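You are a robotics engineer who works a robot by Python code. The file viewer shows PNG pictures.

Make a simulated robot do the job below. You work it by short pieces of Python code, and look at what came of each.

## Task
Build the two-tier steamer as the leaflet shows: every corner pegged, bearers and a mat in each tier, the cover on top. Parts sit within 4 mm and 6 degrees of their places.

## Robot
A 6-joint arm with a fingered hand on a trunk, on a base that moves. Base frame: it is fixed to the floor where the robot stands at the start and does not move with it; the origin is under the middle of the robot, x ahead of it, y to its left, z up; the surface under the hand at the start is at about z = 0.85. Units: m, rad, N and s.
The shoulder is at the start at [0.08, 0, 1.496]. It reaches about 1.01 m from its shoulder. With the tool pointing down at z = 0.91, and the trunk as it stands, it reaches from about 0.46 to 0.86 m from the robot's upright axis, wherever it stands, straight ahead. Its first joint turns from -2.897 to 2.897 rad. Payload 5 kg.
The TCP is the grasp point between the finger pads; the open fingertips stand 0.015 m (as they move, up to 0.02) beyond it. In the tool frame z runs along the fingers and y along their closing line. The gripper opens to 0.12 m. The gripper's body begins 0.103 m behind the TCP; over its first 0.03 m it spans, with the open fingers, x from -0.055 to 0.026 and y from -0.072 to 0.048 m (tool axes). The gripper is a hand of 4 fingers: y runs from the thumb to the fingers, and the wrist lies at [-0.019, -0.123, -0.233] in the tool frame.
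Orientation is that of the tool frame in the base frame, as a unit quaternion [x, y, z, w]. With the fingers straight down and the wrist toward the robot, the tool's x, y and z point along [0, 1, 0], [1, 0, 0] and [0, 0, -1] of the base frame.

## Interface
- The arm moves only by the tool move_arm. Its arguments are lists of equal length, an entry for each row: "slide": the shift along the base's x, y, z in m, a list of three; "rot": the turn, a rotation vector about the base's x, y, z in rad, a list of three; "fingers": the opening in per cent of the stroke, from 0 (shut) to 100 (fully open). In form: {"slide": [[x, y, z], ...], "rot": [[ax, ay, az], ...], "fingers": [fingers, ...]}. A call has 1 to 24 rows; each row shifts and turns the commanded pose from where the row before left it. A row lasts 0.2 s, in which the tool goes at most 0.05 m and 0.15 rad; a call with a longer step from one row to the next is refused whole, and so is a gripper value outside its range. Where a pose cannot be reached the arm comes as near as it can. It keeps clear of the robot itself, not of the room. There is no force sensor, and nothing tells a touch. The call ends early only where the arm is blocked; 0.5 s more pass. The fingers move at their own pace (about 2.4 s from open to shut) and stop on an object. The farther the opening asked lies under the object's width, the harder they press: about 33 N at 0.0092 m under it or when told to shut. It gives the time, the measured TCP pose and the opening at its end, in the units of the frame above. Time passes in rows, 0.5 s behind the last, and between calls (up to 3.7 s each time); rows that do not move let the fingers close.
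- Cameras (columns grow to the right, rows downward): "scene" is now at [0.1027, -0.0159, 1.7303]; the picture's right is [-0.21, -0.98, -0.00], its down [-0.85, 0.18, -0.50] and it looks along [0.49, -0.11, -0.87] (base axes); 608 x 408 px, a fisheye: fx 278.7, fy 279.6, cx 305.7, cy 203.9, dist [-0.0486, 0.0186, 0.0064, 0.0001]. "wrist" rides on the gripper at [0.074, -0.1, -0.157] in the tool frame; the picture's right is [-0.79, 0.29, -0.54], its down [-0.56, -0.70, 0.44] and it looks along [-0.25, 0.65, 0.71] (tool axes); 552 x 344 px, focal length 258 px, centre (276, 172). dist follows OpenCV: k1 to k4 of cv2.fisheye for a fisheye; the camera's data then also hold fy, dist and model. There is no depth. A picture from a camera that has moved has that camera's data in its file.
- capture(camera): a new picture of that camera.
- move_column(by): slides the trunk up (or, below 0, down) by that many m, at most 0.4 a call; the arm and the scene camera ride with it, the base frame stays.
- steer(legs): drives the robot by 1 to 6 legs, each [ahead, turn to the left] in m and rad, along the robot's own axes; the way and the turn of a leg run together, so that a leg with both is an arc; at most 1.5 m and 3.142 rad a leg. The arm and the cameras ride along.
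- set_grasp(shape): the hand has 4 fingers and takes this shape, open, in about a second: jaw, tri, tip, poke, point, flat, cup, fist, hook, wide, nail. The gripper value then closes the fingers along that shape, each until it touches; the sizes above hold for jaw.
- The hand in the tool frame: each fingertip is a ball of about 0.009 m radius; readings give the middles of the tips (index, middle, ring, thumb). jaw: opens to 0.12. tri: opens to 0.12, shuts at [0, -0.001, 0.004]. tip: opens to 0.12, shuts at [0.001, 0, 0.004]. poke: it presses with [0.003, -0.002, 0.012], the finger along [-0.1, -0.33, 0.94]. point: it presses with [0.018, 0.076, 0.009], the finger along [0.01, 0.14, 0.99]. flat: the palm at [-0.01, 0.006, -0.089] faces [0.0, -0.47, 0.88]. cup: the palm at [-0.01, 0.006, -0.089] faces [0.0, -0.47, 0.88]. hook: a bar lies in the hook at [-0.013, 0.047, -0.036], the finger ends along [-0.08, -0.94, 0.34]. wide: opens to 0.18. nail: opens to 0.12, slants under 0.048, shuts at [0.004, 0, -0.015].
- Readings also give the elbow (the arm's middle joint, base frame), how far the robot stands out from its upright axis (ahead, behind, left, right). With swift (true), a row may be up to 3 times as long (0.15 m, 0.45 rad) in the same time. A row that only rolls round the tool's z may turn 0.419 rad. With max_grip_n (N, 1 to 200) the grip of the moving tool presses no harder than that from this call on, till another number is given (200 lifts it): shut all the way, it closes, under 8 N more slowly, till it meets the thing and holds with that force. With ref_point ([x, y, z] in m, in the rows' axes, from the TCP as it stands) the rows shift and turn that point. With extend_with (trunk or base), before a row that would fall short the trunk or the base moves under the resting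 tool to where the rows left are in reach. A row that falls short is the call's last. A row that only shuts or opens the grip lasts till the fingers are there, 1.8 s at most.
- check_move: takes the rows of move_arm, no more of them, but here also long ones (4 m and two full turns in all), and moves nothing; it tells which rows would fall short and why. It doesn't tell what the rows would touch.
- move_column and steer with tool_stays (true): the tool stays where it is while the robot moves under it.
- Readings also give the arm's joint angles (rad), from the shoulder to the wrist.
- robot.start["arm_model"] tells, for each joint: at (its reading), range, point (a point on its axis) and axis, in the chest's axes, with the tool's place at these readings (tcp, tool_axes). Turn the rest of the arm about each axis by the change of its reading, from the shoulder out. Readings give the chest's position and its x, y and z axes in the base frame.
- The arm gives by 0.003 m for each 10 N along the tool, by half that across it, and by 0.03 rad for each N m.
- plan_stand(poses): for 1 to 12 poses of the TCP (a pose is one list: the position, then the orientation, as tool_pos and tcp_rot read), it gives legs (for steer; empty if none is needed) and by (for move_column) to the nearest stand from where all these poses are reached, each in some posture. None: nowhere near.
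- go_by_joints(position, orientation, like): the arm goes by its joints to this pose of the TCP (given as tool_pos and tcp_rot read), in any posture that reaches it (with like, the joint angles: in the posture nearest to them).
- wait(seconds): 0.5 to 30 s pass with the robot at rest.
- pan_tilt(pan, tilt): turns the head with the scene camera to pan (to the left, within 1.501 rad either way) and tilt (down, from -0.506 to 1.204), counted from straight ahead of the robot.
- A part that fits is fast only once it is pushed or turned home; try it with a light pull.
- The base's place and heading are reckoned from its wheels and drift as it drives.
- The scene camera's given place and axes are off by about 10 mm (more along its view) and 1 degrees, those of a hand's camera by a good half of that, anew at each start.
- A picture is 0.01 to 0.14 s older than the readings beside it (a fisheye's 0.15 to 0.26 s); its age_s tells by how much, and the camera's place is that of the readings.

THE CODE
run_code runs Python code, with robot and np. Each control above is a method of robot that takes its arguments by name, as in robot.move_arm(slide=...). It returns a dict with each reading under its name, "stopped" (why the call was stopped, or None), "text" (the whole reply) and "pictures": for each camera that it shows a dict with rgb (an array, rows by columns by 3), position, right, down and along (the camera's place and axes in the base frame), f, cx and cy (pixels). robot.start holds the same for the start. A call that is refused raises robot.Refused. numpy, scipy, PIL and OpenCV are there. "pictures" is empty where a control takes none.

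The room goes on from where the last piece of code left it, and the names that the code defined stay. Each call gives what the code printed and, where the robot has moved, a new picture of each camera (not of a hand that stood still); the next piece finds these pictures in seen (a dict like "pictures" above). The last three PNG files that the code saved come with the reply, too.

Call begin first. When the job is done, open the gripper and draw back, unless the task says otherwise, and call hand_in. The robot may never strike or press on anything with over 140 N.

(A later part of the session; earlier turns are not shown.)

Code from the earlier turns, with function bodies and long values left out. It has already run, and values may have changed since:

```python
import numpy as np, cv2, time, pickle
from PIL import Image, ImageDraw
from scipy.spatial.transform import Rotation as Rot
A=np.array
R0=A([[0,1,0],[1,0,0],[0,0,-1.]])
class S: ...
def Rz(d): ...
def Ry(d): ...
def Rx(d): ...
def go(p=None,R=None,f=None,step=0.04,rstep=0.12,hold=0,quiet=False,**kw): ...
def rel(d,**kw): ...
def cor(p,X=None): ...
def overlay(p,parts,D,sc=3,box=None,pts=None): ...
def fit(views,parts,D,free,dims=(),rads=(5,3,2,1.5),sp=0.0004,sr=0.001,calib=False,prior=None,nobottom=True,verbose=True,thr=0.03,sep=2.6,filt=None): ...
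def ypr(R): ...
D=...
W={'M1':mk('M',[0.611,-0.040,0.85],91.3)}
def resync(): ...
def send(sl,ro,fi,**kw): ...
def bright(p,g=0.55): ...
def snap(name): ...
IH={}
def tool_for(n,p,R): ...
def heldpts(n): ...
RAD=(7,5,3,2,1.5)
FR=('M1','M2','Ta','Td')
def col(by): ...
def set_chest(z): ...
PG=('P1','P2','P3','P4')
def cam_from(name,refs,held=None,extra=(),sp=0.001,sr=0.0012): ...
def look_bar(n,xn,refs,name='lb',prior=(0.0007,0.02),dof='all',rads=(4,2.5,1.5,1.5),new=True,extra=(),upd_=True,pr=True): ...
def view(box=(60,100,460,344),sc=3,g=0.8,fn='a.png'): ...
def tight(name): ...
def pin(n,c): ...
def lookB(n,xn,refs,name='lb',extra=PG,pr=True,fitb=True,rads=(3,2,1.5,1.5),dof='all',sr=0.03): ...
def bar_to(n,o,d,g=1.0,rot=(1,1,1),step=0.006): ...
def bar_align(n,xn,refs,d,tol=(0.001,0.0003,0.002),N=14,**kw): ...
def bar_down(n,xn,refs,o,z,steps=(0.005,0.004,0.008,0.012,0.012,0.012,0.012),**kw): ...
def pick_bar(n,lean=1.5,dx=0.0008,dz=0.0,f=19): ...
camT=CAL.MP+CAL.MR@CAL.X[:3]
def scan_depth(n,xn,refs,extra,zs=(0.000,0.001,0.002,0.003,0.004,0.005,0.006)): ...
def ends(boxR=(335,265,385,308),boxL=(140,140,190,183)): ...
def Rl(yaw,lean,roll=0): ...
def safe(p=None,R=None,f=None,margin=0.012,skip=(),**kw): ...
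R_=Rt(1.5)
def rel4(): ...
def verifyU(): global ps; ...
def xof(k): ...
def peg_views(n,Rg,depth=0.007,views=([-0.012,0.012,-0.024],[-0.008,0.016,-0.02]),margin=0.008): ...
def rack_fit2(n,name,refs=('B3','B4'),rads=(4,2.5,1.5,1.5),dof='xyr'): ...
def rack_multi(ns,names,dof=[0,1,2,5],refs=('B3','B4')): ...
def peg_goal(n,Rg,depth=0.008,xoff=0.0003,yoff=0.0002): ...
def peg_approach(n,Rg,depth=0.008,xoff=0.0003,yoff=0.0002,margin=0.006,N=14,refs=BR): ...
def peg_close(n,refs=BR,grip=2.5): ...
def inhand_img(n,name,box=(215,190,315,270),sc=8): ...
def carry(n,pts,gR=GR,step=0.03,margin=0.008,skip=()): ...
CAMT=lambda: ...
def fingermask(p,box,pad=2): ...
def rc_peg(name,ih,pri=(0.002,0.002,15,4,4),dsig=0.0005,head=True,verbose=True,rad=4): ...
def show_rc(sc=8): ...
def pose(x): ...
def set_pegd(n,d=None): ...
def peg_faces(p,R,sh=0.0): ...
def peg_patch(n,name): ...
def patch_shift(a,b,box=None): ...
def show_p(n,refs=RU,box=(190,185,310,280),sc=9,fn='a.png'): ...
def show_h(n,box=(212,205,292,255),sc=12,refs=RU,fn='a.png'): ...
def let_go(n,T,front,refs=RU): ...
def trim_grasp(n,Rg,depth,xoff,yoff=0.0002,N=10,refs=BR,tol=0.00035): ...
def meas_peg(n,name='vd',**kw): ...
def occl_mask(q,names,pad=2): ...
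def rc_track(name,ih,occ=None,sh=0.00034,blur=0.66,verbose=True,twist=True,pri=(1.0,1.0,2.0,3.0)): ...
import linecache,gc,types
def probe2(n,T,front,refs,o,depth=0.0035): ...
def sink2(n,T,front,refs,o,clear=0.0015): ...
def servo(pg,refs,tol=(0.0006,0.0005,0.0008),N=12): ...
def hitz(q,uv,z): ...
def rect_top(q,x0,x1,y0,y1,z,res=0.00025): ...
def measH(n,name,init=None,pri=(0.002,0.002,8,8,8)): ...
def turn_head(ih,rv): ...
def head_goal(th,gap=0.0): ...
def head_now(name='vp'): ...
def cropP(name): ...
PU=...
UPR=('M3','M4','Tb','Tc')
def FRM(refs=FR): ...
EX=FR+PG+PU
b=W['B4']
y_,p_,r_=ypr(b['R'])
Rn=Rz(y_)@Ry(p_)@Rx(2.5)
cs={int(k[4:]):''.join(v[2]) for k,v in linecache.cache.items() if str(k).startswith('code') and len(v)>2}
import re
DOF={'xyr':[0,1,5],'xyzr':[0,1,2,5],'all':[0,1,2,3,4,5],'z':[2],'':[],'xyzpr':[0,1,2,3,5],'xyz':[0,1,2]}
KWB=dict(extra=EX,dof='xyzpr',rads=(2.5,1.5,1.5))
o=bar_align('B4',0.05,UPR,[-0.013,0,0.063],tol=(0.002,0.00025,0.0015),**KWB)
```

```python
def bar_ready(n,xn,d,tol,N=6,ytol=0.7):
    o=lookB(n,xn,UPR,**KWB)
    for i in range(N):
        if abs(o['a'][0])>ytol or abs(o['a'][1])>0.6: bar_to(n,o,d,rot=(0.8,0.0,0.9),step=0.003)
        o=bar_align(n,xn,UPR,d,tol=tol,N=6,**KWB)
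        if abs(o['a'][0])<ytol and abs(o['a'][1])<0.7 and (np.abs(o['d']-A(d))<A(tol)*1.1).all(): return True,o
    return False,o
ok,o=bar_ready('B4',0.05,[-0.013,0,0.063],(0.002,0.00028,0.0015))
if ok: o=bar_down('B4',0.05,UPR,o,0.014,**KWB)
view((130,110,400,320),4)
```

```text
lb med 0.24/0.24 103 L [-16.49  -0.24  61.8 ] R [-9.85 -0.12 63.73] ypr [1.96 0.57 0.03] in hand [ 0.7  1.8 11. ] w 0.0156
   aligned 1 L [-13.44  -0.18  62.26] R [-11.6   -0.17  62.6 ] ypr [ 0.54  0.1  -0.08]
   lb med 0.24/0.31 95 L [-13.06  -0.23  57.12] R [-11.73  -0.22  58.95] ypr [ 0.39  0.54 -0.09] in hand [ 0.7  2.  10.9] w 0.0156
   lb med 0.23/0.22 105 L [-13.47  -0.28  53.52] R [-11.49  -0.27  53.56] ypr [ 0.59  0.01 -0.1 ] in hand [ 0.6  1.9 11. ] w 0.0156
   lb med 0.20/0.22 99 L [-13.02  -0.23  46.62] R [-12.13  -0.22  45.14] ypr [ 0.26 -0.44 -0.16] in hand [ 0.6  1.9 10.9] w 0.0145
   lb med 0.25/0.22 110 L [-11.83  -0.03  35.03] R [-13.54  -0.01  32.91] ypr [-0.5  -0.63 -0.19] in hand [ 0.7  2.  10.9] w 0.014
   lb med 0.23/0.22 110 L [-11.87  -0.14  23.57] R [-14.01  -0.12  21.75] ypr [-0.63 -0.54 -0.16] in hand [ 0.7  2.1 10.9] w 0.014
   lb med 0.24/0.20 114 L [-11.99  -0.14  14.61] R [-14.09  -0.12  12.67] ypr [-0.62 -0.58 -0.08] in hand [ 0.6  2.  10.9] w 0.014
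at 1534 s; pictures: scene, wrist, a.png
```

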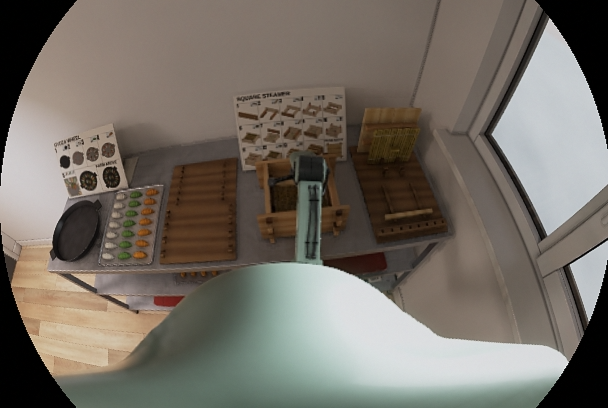

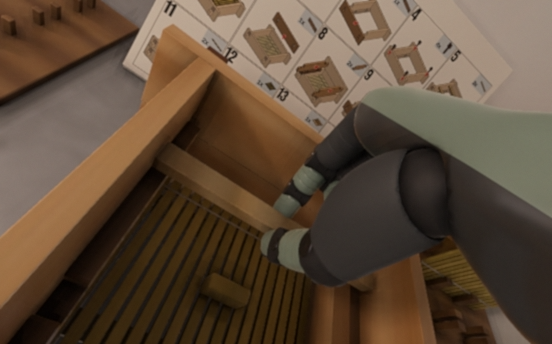

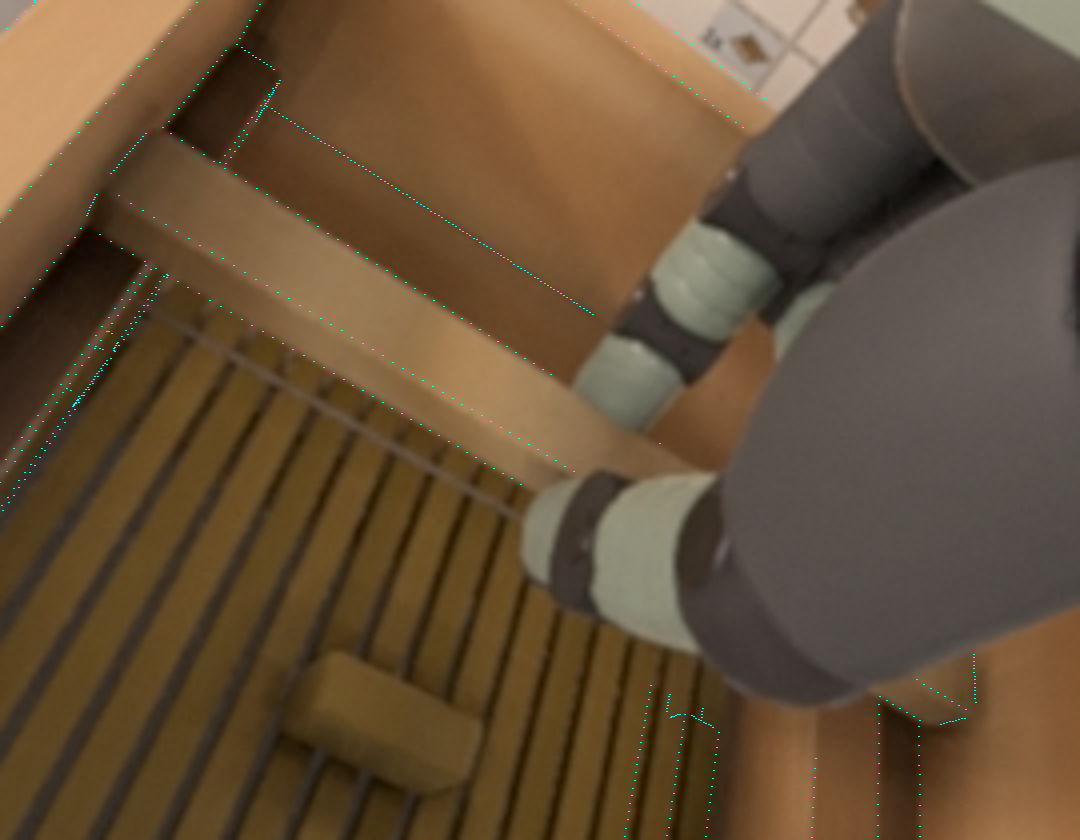

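```python
bar_to('B4',o,[-0.006,0,0.0135],rot=(0.7,0.0,0.9),step=0.003); o=lookB('B4',0.05,UPR,**KWB)
bar_to('B4',o,[-0.001,0,0.0125],rot=(0.5,0.0,0.8),step=0.003); o=lookB('B4',0.05,UPR,**KWB)
ok,o=bar_ready('B4',0.05,[0,0,0.012],(0.0003,0.0006,0.0012),ytol=0.3)
if abs(o['d'][0])<0.0004:
    for k in range(3):
        col(-0.0025); o=lookB('B4',0.05,UPR,**KWB)
ends(boxR=(340,258,390,301),boxL=(142,137,192,180))
```

```text
lb med 0.18/0.23 113 L [-5.11 -0.67 14.35] R [-5.52 -0.66 13.75] ypr [-0.12 -0.18  0.08] in hand [ 0.6  2.  10.9] w 0.014
   lb med 0.29/0.30 80 L [-2.56  0.7  12.69] R [-0.85  0.72 11.1 ] ypr [ 0.51 -0.47 -0.09] in hand [ 0.7  2.  10.9] w 0.014
   lb med 0.28/0.33 85 L [-2.62  0.7  12.7 ] R [-0.87  0.72 11.06] ypr [ 0.51 -0.48 -0.09] in hand [ 0.7  2.  10.9] w 0.014
   aligned 3 L [ 2.17 -0.3   6.06] R [-2.28  0.17 18.86] ypr [-1.32  3.78  0.06]
   aligned 0 L [ 0.   -0.08 10.67] R [-0.5  -0.07 12.63] ypr [-0.15  0.58  0.29]
   lb med 0.22/0.43 97 L [ 1.12 -0.17  9.5 ] R [-1.14 -0.16 10.22] ypr [-0.67  0.22  0.27] in hand [ 0.5  2.1 10.8] w 0.0146
   lb med 0.22/0.38 100 L [ 2.18 -0.16  7.7 ] R [-2.08 -0.1   6.07] ypr [-1.26 -0.48  0.27] in hand [ 0.5  2.1 10.8] w 0.0146
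   lb med 0.18/0.26 109 L [ 1.38 -0.06  4.66] R [-2.42 -0.02  3.24] ypr [-1.12 -0.42  0.27] in hand [ 0.6  2.1 10.8] w 0.0145
at 1541 s; pictures: scene, wrist, a.png
```

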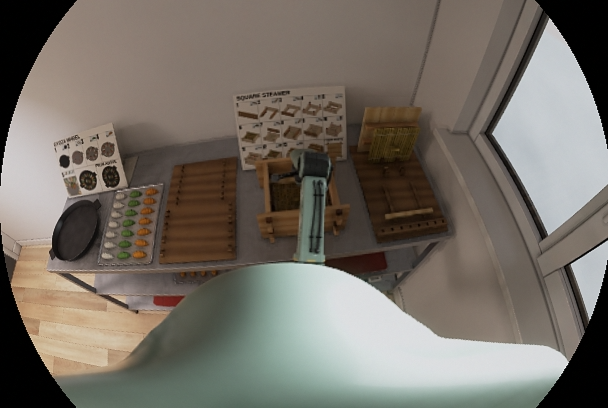

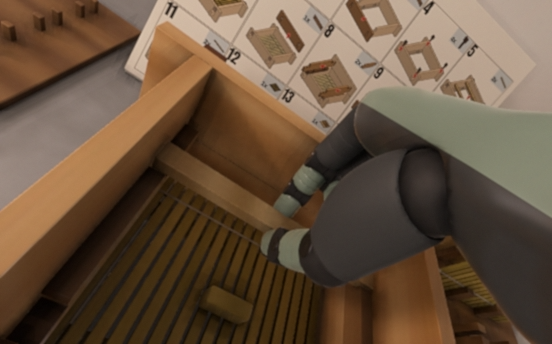

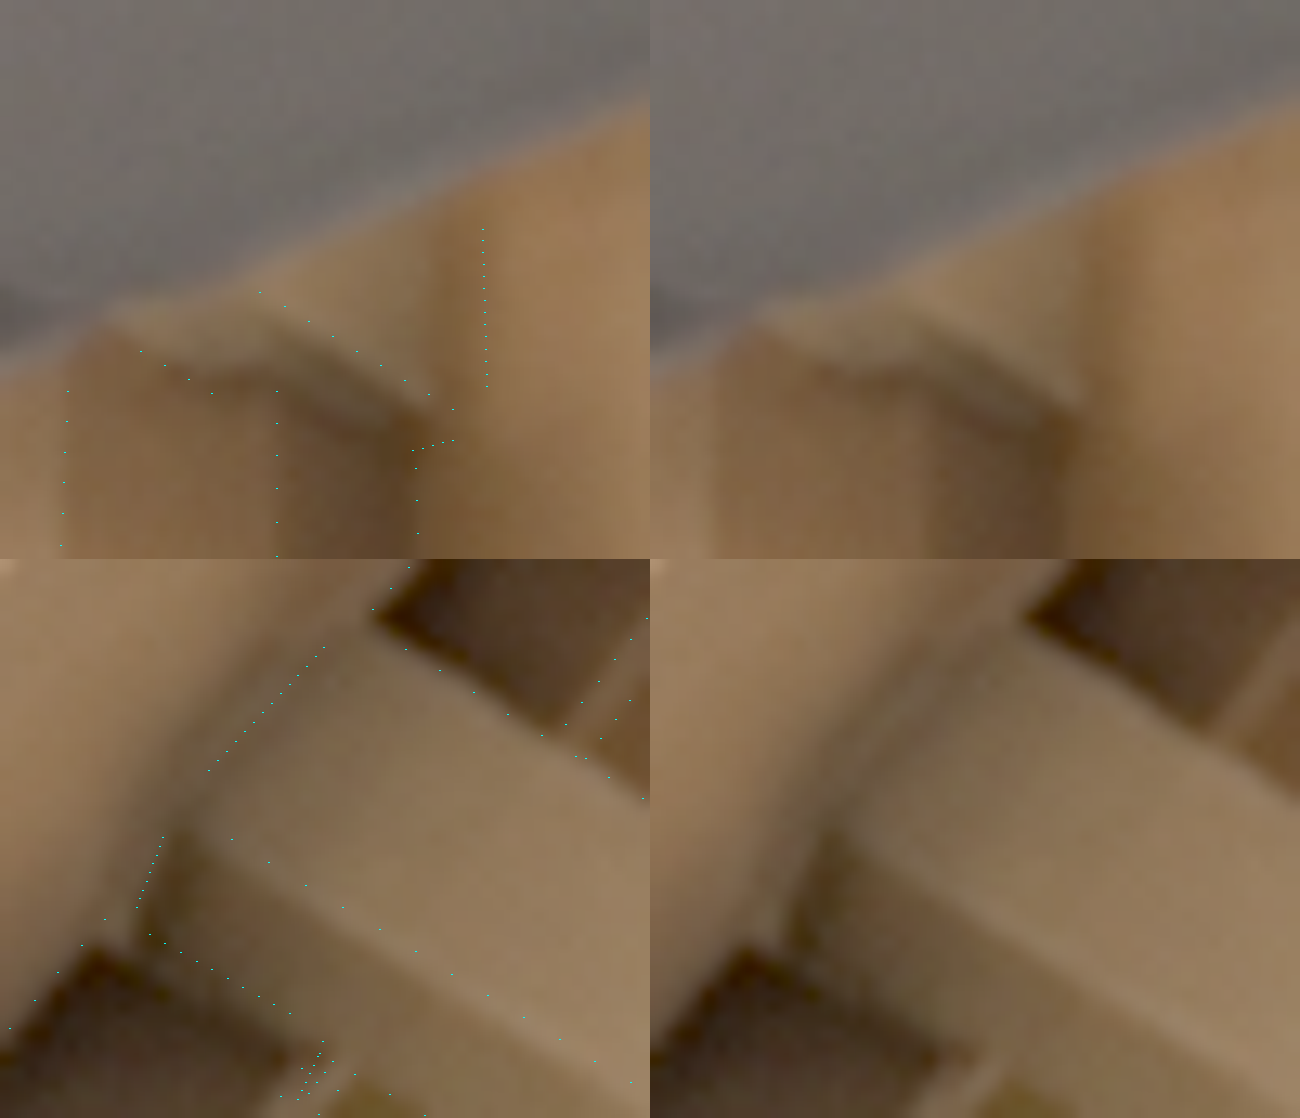

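```python
def bar_multi(n,xn,name='lb',pitches=(-4,-3,-2,-1,0,1,2),yaws=(-1,0,1),show=True):
    q,Wr=cam_from(name,UPR,n,EX); c,Rm=FRM(UPR); cen=S.tp+S.tR@S.pinc; res=[]
    for p_ in pitches:
        for y_ in yaws:
            R=Rm@Rz(90+y_)@Ry(p_); Wt=dict(Wr); Wt[n]=dict(kind='B',p=cen-R@A([0,0,0.006]),R=R)
            fit([dict(q)],Wt,D,{n:'xyzpr'},rads=(2,1.5,1.5),sp=1e-6,sr=1e-6,nobottom=False,prior={n:(0.0003,0.05)},verbose=False,sep=2.2)
            b=Wt[n]; g=c+Rm@A([xn,0,0.010]); ex=b['R'][:,0]*np.sign(b['R'][1,0]); L=Rm.T@(b['p']+ex*0.097-g)-[0,0.097,0]; Rr=Rm.T@(b['p']-ex*0.097-g)+[0,0.097,0]
            res.append(((np.exp(-(fit.e/0.35)**2)).sum(),L,Rr,ypr(Rm.T@b['R'])-[90,0,0],b))
    res.sort(key=lambda r:-r[0])
    if show:
        for r in res[:5]: print('   score %.1f'%r[0],'L',np.round(r[1]*1e3,1),'R',np.round(r[2]*1e3,1),np.round(r[3],2))
    b=res[0][4]; W[n]['p'],W[n]['R']=b['p'],b['R']; IH[n]=(S.tR.T@(b['p']-S.tp),S.tR.T@b['R']); S.pv=q; Wr[n]=W[n]; S.Wr=Wr
    return dict(L=res[0][1],R=res[0][2],d=(res[0][1]+res[0][2])/2,a=res[0][3],Rm=Rm)
print(W['B4']['kind']); o=bar_multi('B4',0.05); ends(boxR=(340,258,390,301),boxL=(142,137,192,180)); print(S.ft[[0,3]],np.round(ypr(S.R@R0.T),1))
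```

```text
B
   score 55.7 L [-1.9 -0.2  9.1] R [ 1.   0.1 -1.4] [ 0.86 -3.13 -0.01]
   score 55.6 L [-1.9 -0.3  9.2] R [ 1.1 -0.  -1.4] [ 0.89 -3.13 -0.07]
   score 54.9 L [-1.8 -0.1  9.1] R [ 0.9  0.2 -1.3] [ 0.81 -3.07  0.04]
   score 54.4 L [-1.8 -0.3  9. ] R [ 0.8 -0.  -1.3] [ 0.77 -3.02 -0.08]
   score 53.7 L [-2.2 -0.2  9.5] R [ 1.4  0.1 -1.7] [ 1.08 -3.31 -0.01]
[[ 0.0015  0.0162  0.0045]
 [ 0.0006 -0.0148  0.0034]] [ 0.3 -4.1  2.9]
at 1541 s; pictures: a.png
```

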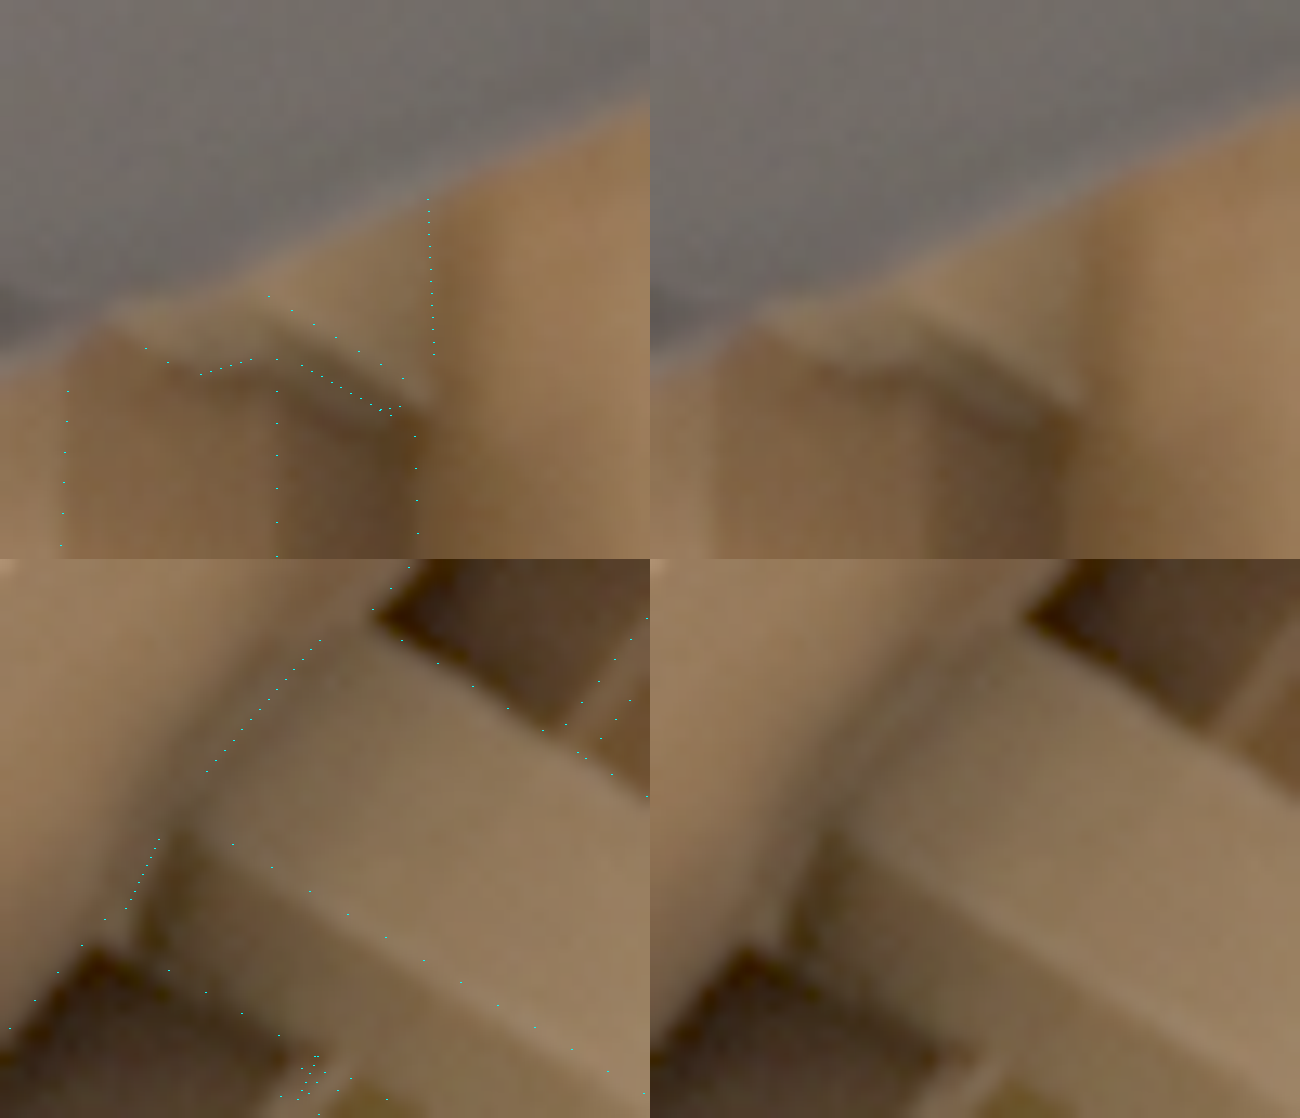

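```python
def bar_turn(n,o,about,yaw=0,pitch=0,d=(0,0,0)):
    b=W[n]; ex=b['R'][:,0]*np.sign(b['R'][1,0]); c=b['p']+ex*(0.092 if about=='L' else -0.092 if about=='R' else 0)
    dR=Rot.from_rotvec(o['Rm']@np.radians([pitch,0,yaw])).as_matrix()
    go(S.cp+c+dR@(S.tp-c)-S.tp+o['Rm']@A(d),dR@S.cR,step=0.002,rstep=0.01,hold=1,quiet=True)
def lookB2(n,xn,pitches,show=False):
    snap('lb'); tight('lb'); pin(n,S.pinc); o=bar_multi(n,xn,pitches=pitches,yaws=(-0.7,0.7),show=show); print('   L',np.round(o['L']*1e3,1),'R',np.round(o['R']*1e3,1),np.round(o['a'],2),S.w); return o
bar_turn('B4',o,'R',yaw=-0.4,d=(0,0,0.0005)); o=lookB2('B4',0.05,(-4,-3,-2))
bar_turn('B4',o,'R',pitch=-0.8); o=lookB2('B4',0.05,(-3.5,-2.7,-2))
ends(boxR=(340,258,390,301),boxL=(142,137,192,180))
```

```text
L [-1.1 -0.5  9.9] R [ 0.3 -0.2 -0.3] [ 0.4  -3.01 -0.03] 0.0145
   L [-0.2  0.1  8.1] R [1.3 0.3 0.8] [ 0.45 -2.14 -0.  ] 0.0145
at 1542 s; pictures: scene, wrist, a.png
```

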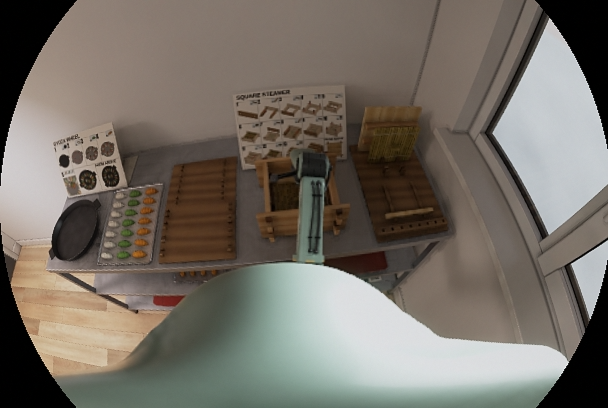

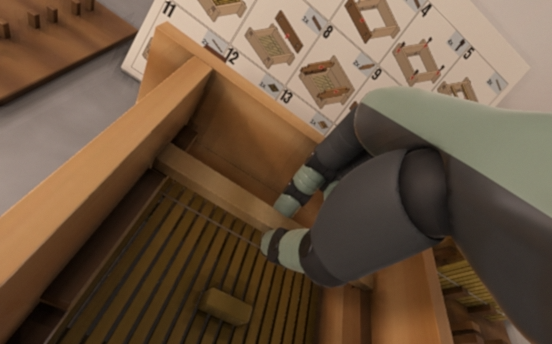

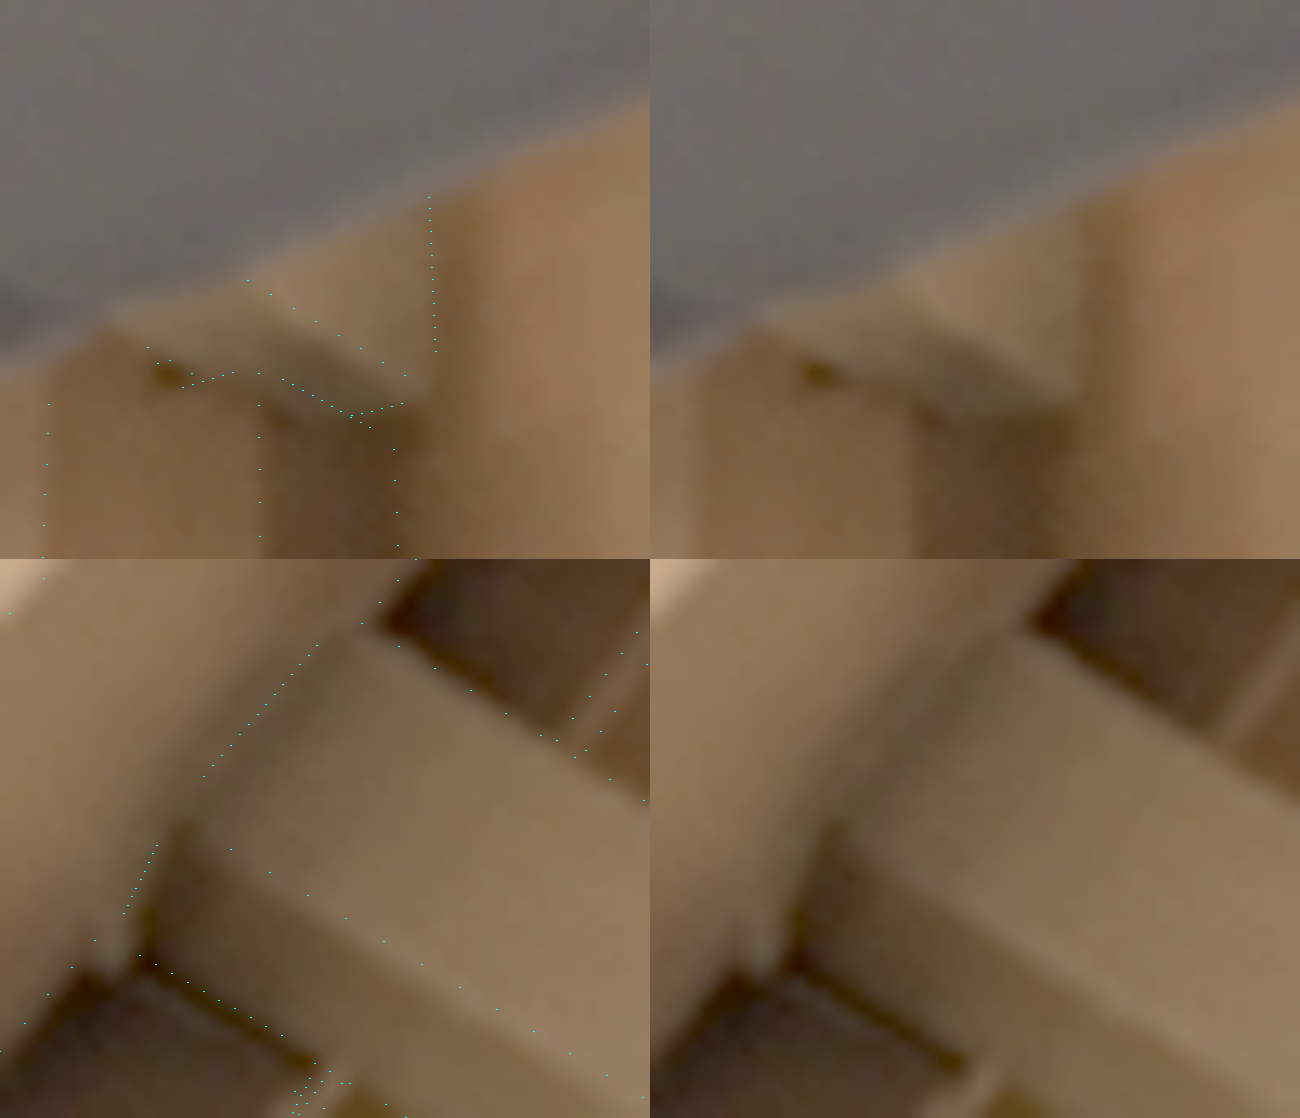

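```python
for k in range(2):
    p_=o['a'][1]; bar_turn('B4',o,'R',pitch=-0.8); o=lookB2('B4',0.05,(p_,p_+0.8,p_+1.4))
ends(boxR=(340,258,390,301),boxL=(142,137,192,180))
```

```text
L [0.  0.4 4.3] R [ 1.6  0.5 -0.8] [ 0.45 -1.51 -0.02] 0.0145
   L [-0.5  0.1  2. ] R [ 0.5  0.1 -0.8] [ 0.28 -0.81 -0.02] 0.0145
at 1543 s; pictures: scene, wrist, a.png
```

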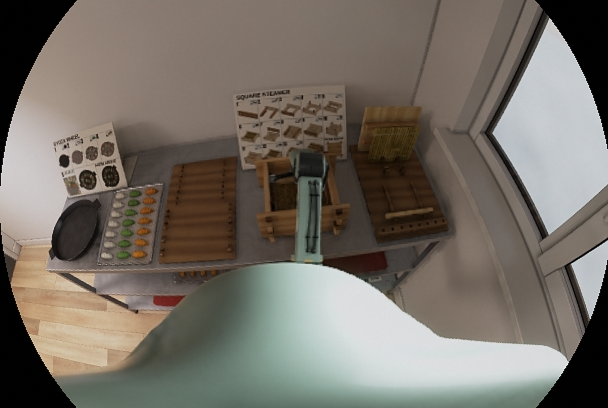

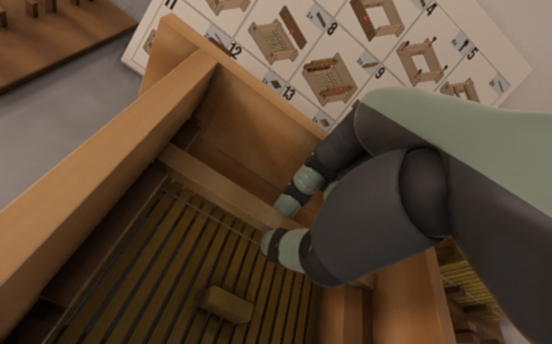

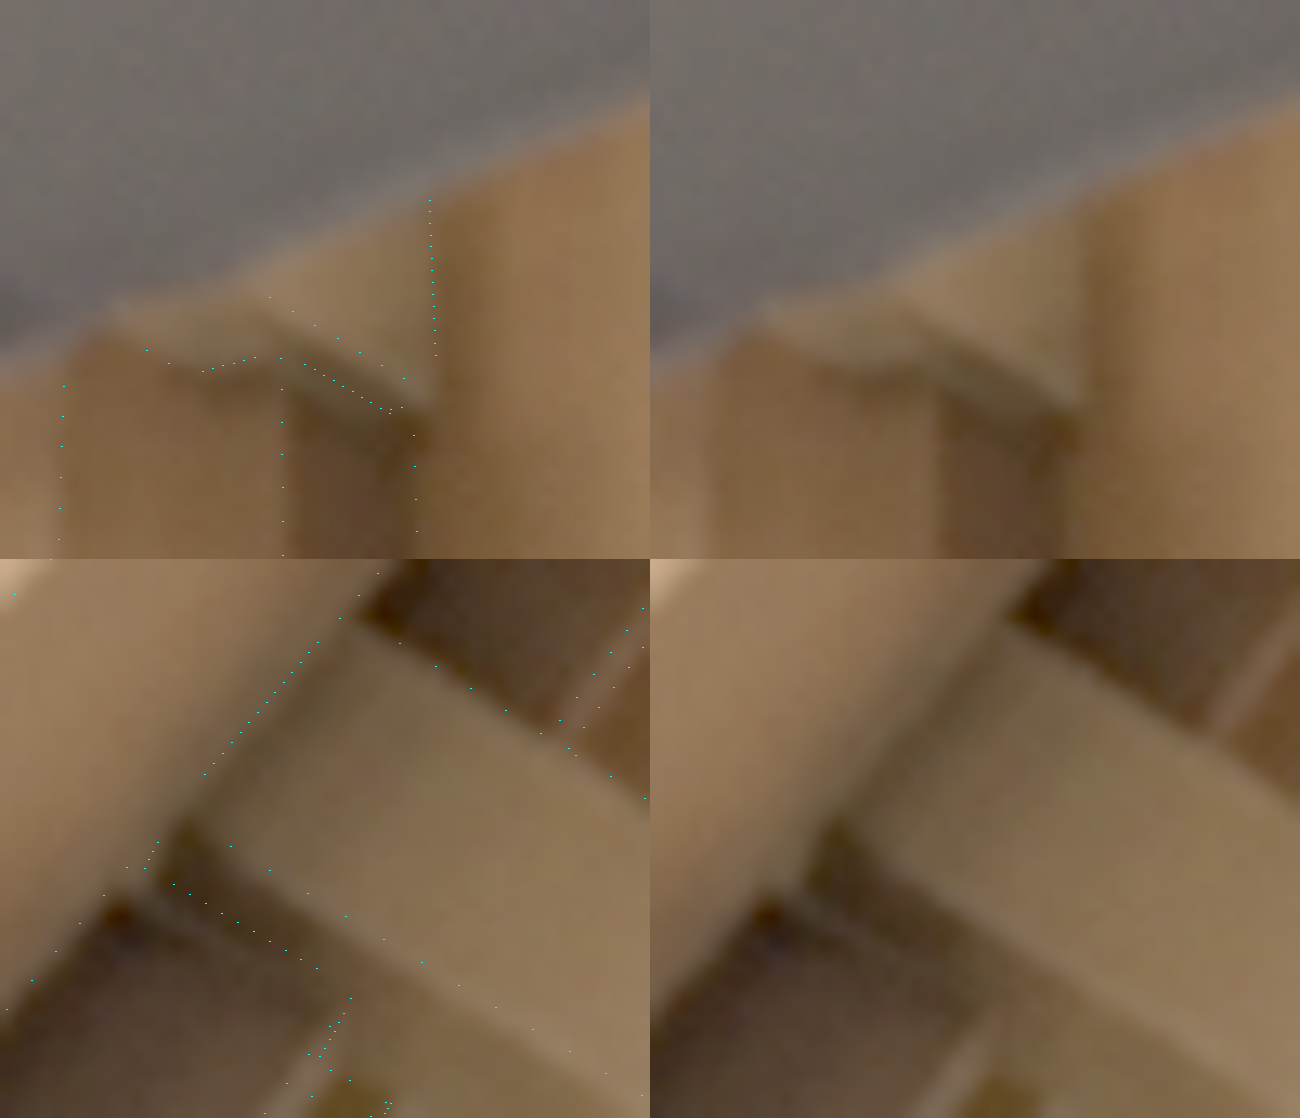

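```python
send([[0,0,0]]*4,[[0,0,0]]*4,[17]*4); print(S.w,S.ft[[0,3]]); S.held=None; IH.pop('B4',None)
col(0.02); col(0.06); c,Rm=FRM(UPR); W['B4']['p']=c+Rm@A([0.05,0,0.010]); W['B4']['R']=Rm@Rz(90)
rel([0,0,0.03],step=0.015,hold=2,quiet=True); snap('lb'); tight('lb'); S.pv,S.Wr=cam_from('lb',UPR,extra=EX+('B4',)); view((130,130,400,344),4); Image.open('a.png').save('b.png')
safe(A([0.46,-0.33,1.05]),R_,f=19,quiet=True); safe(A([0.44,-0.40,0.99]),R_,quiet=True); set_chest(1.43); go(hold=2,quiet=True); col(-0.004); resync()
vs=[]
for i,p in enumerate(([0.44,-0.47,0.95],[0.47,-0.46,0.94],[0.43,-0.43,0.93])):
    safe(A(p),Rl(1.5,0,-8),hold=2,quiet=True,margin=0.006); snap('u%d'%i); tight('u%d'%i); vs.append(cor('u%d'%i))
Wb={'B3':W['B3']}; ps=fit(vs,Wb,D,{'B3':[0,1,5]},rads=RAD,sp=0.001,sr=0.0012,prior={k:(0.003,0.02) for k in Wb}); print(np.round(fit.dv[:,:3]*1e3,1))
```

```text
0.0218 [[ 0.002   0.0203  0.0053]
 [-0.0005 -0.02    0.0036]]
chest [-0.1199, 0.0005, 1.4316] elbow [0.1056, -0.1743, 1.0916]
t 1554.0 p [ 0.4412 -0.4002  0.9873] err mm [ 1.2 -0.2 -2.7] rot err deg [-0.45 -0.    0.11] w 0.0239
fit: n 385 med|e| 0.15 px inl 0.99
   B3 p [ 425.1 -430.3  872. ] ypr [91.85  0.    0.  ] sd [0.6 0.6 0. ] [0.   0.   0.09] n 385
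[[ 0.2  0.6  0.3]
 [-0.8  0.   1. ]
 [ 0.5 -0.7  0.4]]
at 1558 s; pictures: scene, wrist, a.png, b.png
```

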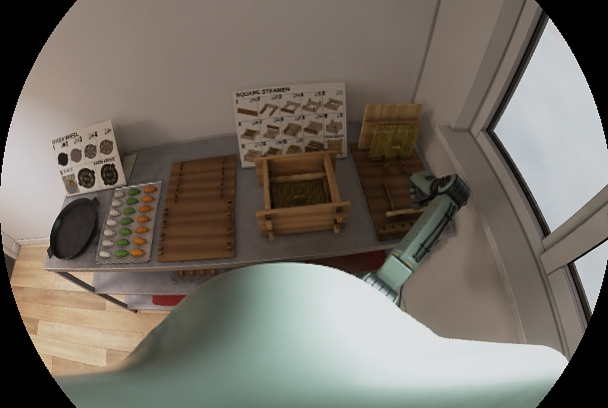

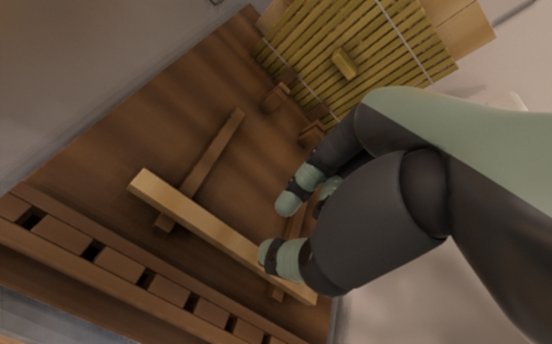

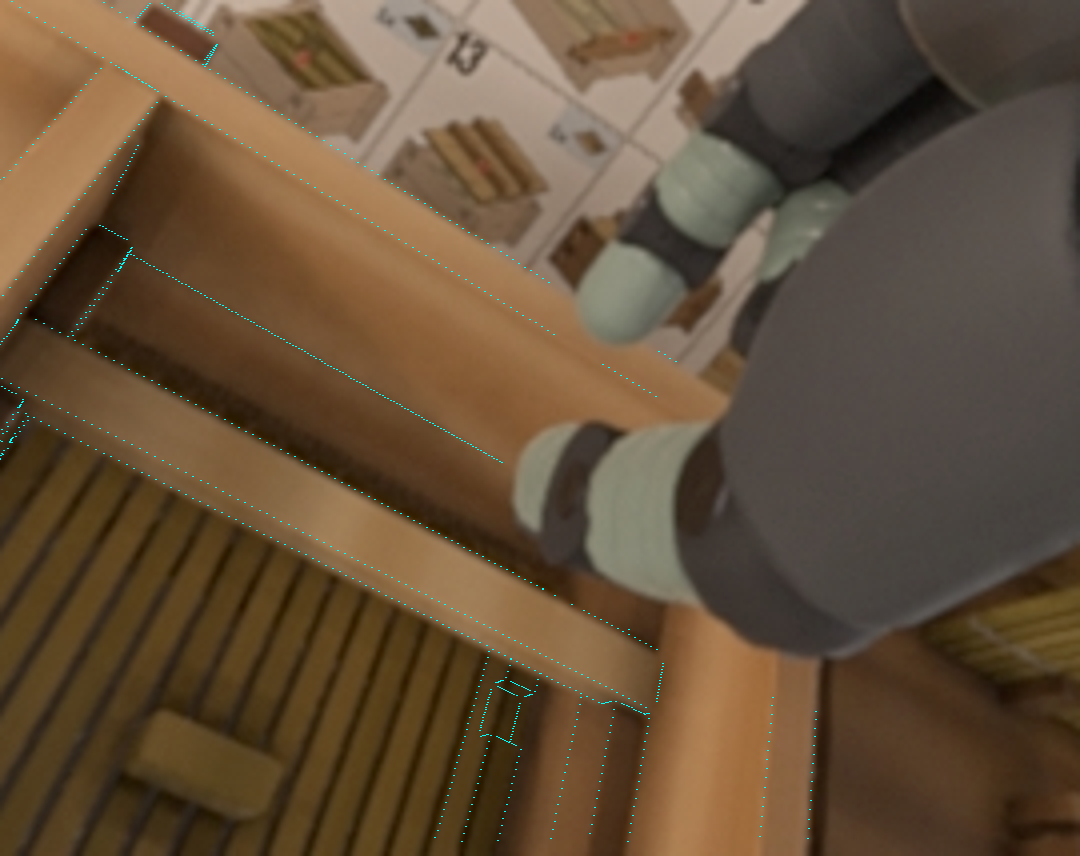

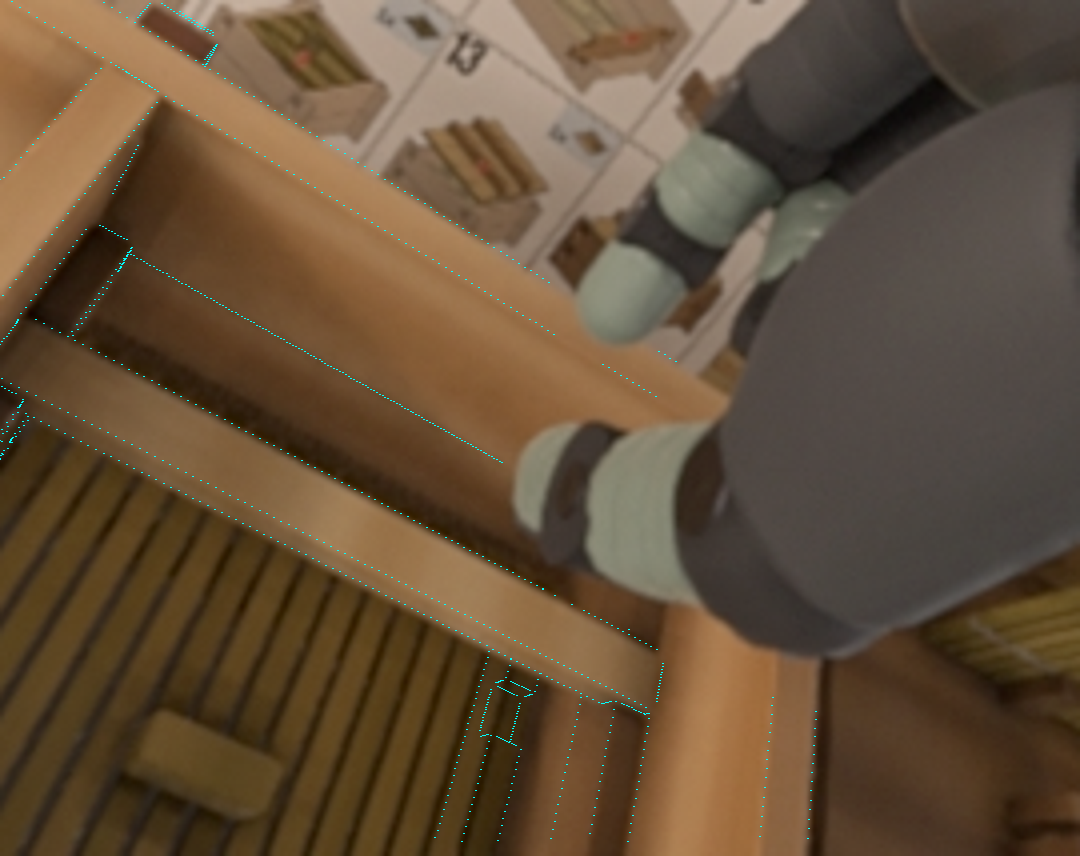

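```python
safe(A([0.43,-0.43,0.95]),R_,quiet=True)
pick_bar('B3',lean=-3.5); S.held=heldpts('B3'); S.xn=-0.05
safe(S.cp+[0.03,0.07,0.11],S.cR,step=0.02,hold=1,quiet=True,margin=0.006)
set_chest(1.50); go(hold=2,quiet=True); col(-0.004); resync()
c,Rm=FRM(UPR); EX=FR+PG+PU+('B4',); KWB=dict(extra=EX,dof='xyzpr',rads=(2.5,1.5,1.5))
tp,tR=tool_for('B3',c+Rm@A([-0.035,0,0.115]),Rm@Rz(90)); safe(tp,tR,step=0.03,hold=1,margin=0.006,quiet=True)
tp,tR=tool_for('B3',c+Rm@A([-0.035,0,0.085]),Rm@Rz(90)); safe(tp,tR,step=0.015,hold=2,margin=0.004,quiet=True)
print(S.ft[[0,3]],S.pinc)
fc=S.ft[[0,3]].mean(0); S.pinc=A([S.pinc[0],fc[1]+0.0015,0.0045])
o=lookB('B3',-0.05,UPR,rads=RAD,sr=0.1,extra=EX,dof='xyzpr'); scan_depth('B3',-0.05,UPR,EX,zs=(0.003,0.004,0.005,0.006,0.007,0.005)); view((130,110,400,320),4)
```

```text
at [-0.  -0.2  1.6] 1
   down [-0.1 -0.2  0.8]
   w 0.0134 [ 0.0014  0.0154  0.0052  0.0001 -0.0148  0.0026] centre in hand [0.6 1.  3.9]
   w 0.0134
chest [-0.1199, 0.0001, 1.4985] elbow [0.1187, -0.1594, 1.1546]
t 1570.1 p [ 0.4533 -0.3589  1.0422] err mm [-1.5  1.6 -1.7] rot err deg [ 0.15 -0.34  0.09] w 0.0134
[[ 0.0014  0.0154  0.0052]
 [ 0.0001 -0.0148  0.0026]] [0.0006 0.001  0.0039]
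   lb med 0.21/0.10 117 L [13.47  0.18 74.87] R [14.78  0.18 74.45] ypr [ 0.39 -0.13  0.4 ] in hand [ 0.5  2.2 10.5] w 0.0124
0.003 [0.2 1.1 3.2] 75.7 [ 0.91 -1.08  0.12] [13.45 -0.07 75.95]
0.004 [0.5 1.8 4.3] 82.0 [ 0.47 -0.29  3.56] [13.74  0.13 74.89]
0.005 [0.7 2.2 5. ] 98.4 [0.15 0.29 5.16] [13.99  0.28 74.14]
0.006 [0.9 2.7 5.7] 92.1 [-0.18  0.88  5.25] [14.4   0.44 73.38]
0.007 [1.2 3.2 6.6] 80.4 [-0.57  1.58  4.93] [14.91  0.66 72.52]
0.005 [0.7 2.2 5. ] 100.3 [0.17 0.24 5.36] [13.93  0.25 74.2 ]
at 1575 s; pictures: scene, wrist, a.png
```

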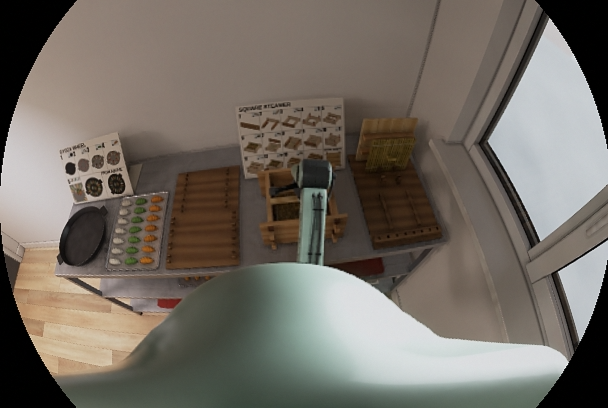

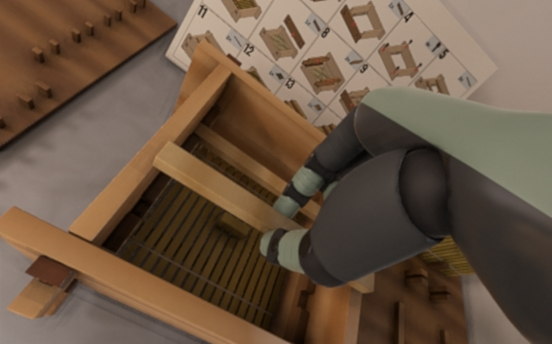

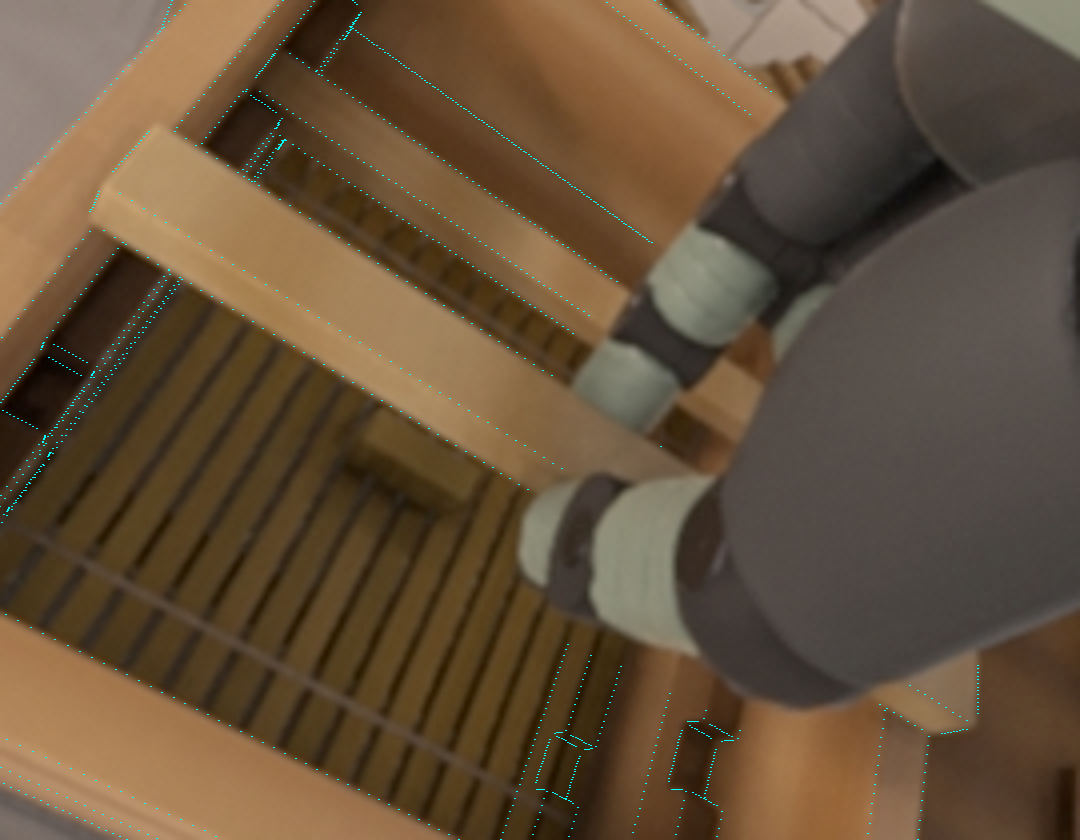

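```python
import inspect
for k in sorted(cs.keys()) if 'cs' in globals() else []:
    pass
import linecache
keys=[k for k in linecache.cache if k.startswith('code')]
print(sorted(keys,key=lambda s:int(s[4:]) if s[4:].isdigit() else 0)[-10:])
S.pinc=A([0.0007,0.0022,0.0050])
n='B3'
y_,p_,r_=ypr(W[n]['R']); print(y_,p_,r_)
IH[n]=(IH[n][0],S.tR.T@Rz(y_)@Ry(p_)@Rx(2))
o=lookB(n,-0.05,UPR,**KWB)
Image.fromarray(overlay(bright(S.pv,0.5),S.Wr,D,3,(60,60,480,344))).save('a.png')
```

```text
['code297', 'code298', 'code299', 'code300', 'code301', 'code302', 'code303', 'code304', 'code305', 'code306']
91.60789580951567 0.24112521046209281 5.358588240070627
   lb med 0.22/0.13 123 L [14.01  0.28 73.68] R [14.56  0.28 74.61] ypr [0.16 0.28 2.  ] in hand [ 0.6  2.4 11. ] w 0.0124
at 1575 s; pictures: a.png
```

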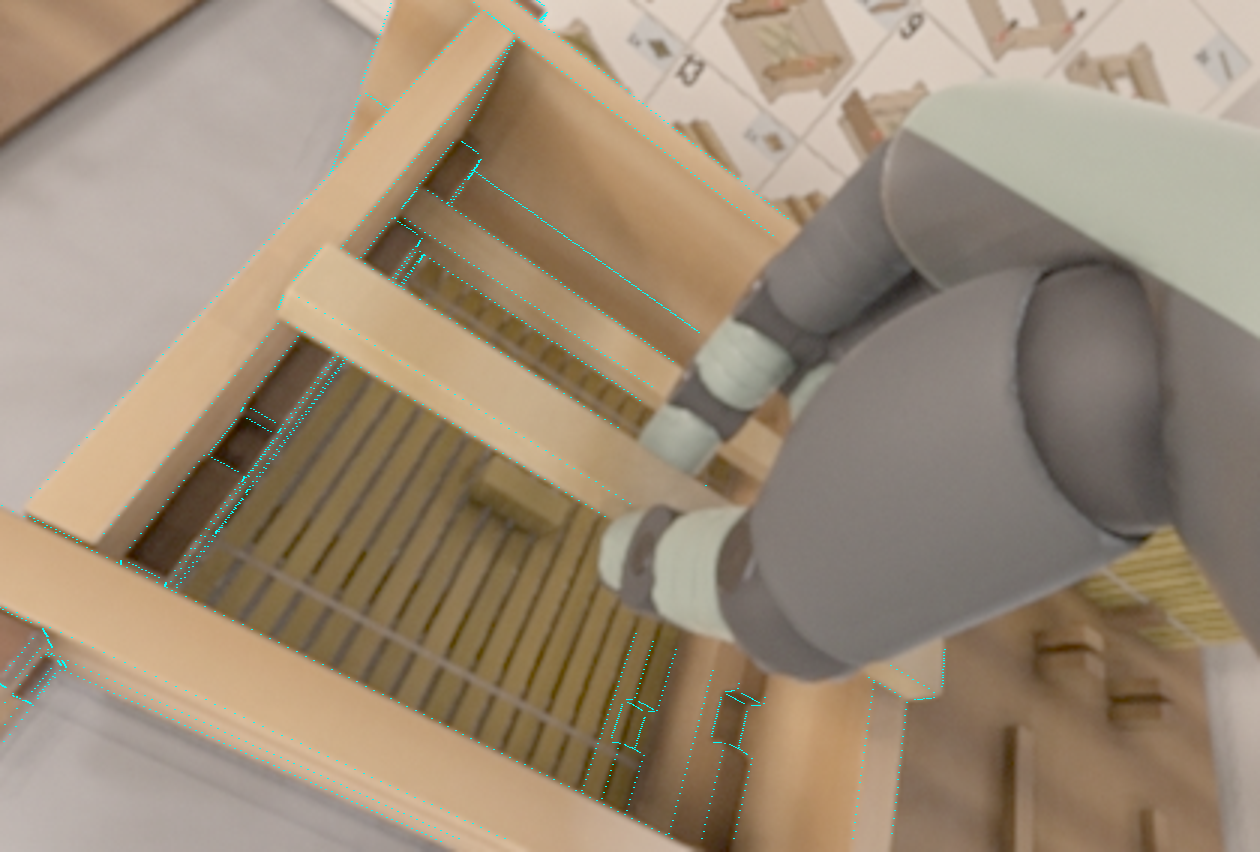

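```python
bar_to('B3',o,[0.013,0,0.068],rot=(1,0,1)); o=lookB('B3',-0.05,UPR,**KWB)
bar_to('B3',o,[0.013,0,0.064],rot=(1,0,1)); o=lookB('B3',-0.05,UPR,**KWB)
ok,o=bar_ready('B3',-0.05,[0.013,0,0.063],(0.002,0.00028,0.0015)); print(ok)
ends(boxR=(340,258,390,301),boxL=(142,137,192,180)); print(S.R[:,2])
```

```text
lb med 0.24/0.13 120 L [12.11  0.38 67.57] R [12.66  0.39 68.7 ] ypr [0.16 0.33 1.93] in hand [ 0.6  2.4 11. ] w 0.0124
   lb med 0.24/0.13 113 L [13.18 -1.01 64.17] R [12.14 -1.   63.2 ] ypr [-0.31 -0.29  2.08] in hand [ 0.6  2.4 11. ] w 0.0124
   lb med 0.24/0.13 112 L [13.18 -1.03 64.18] R [12.14 -1.02 63.18] ypr [-0.31 -0.29  2.08] in hand [ 0.6  2.4 11. ] w 0.0124
   aligned 1 L [13.53  0.21 63.91] R [12.39  0.22 63.11] ypr [-0.34 -0.23  1.91]
True
[-0.0623  0.0137 -0.998 ]
at 1577 s; pictures: scene, wrist, a.png
```

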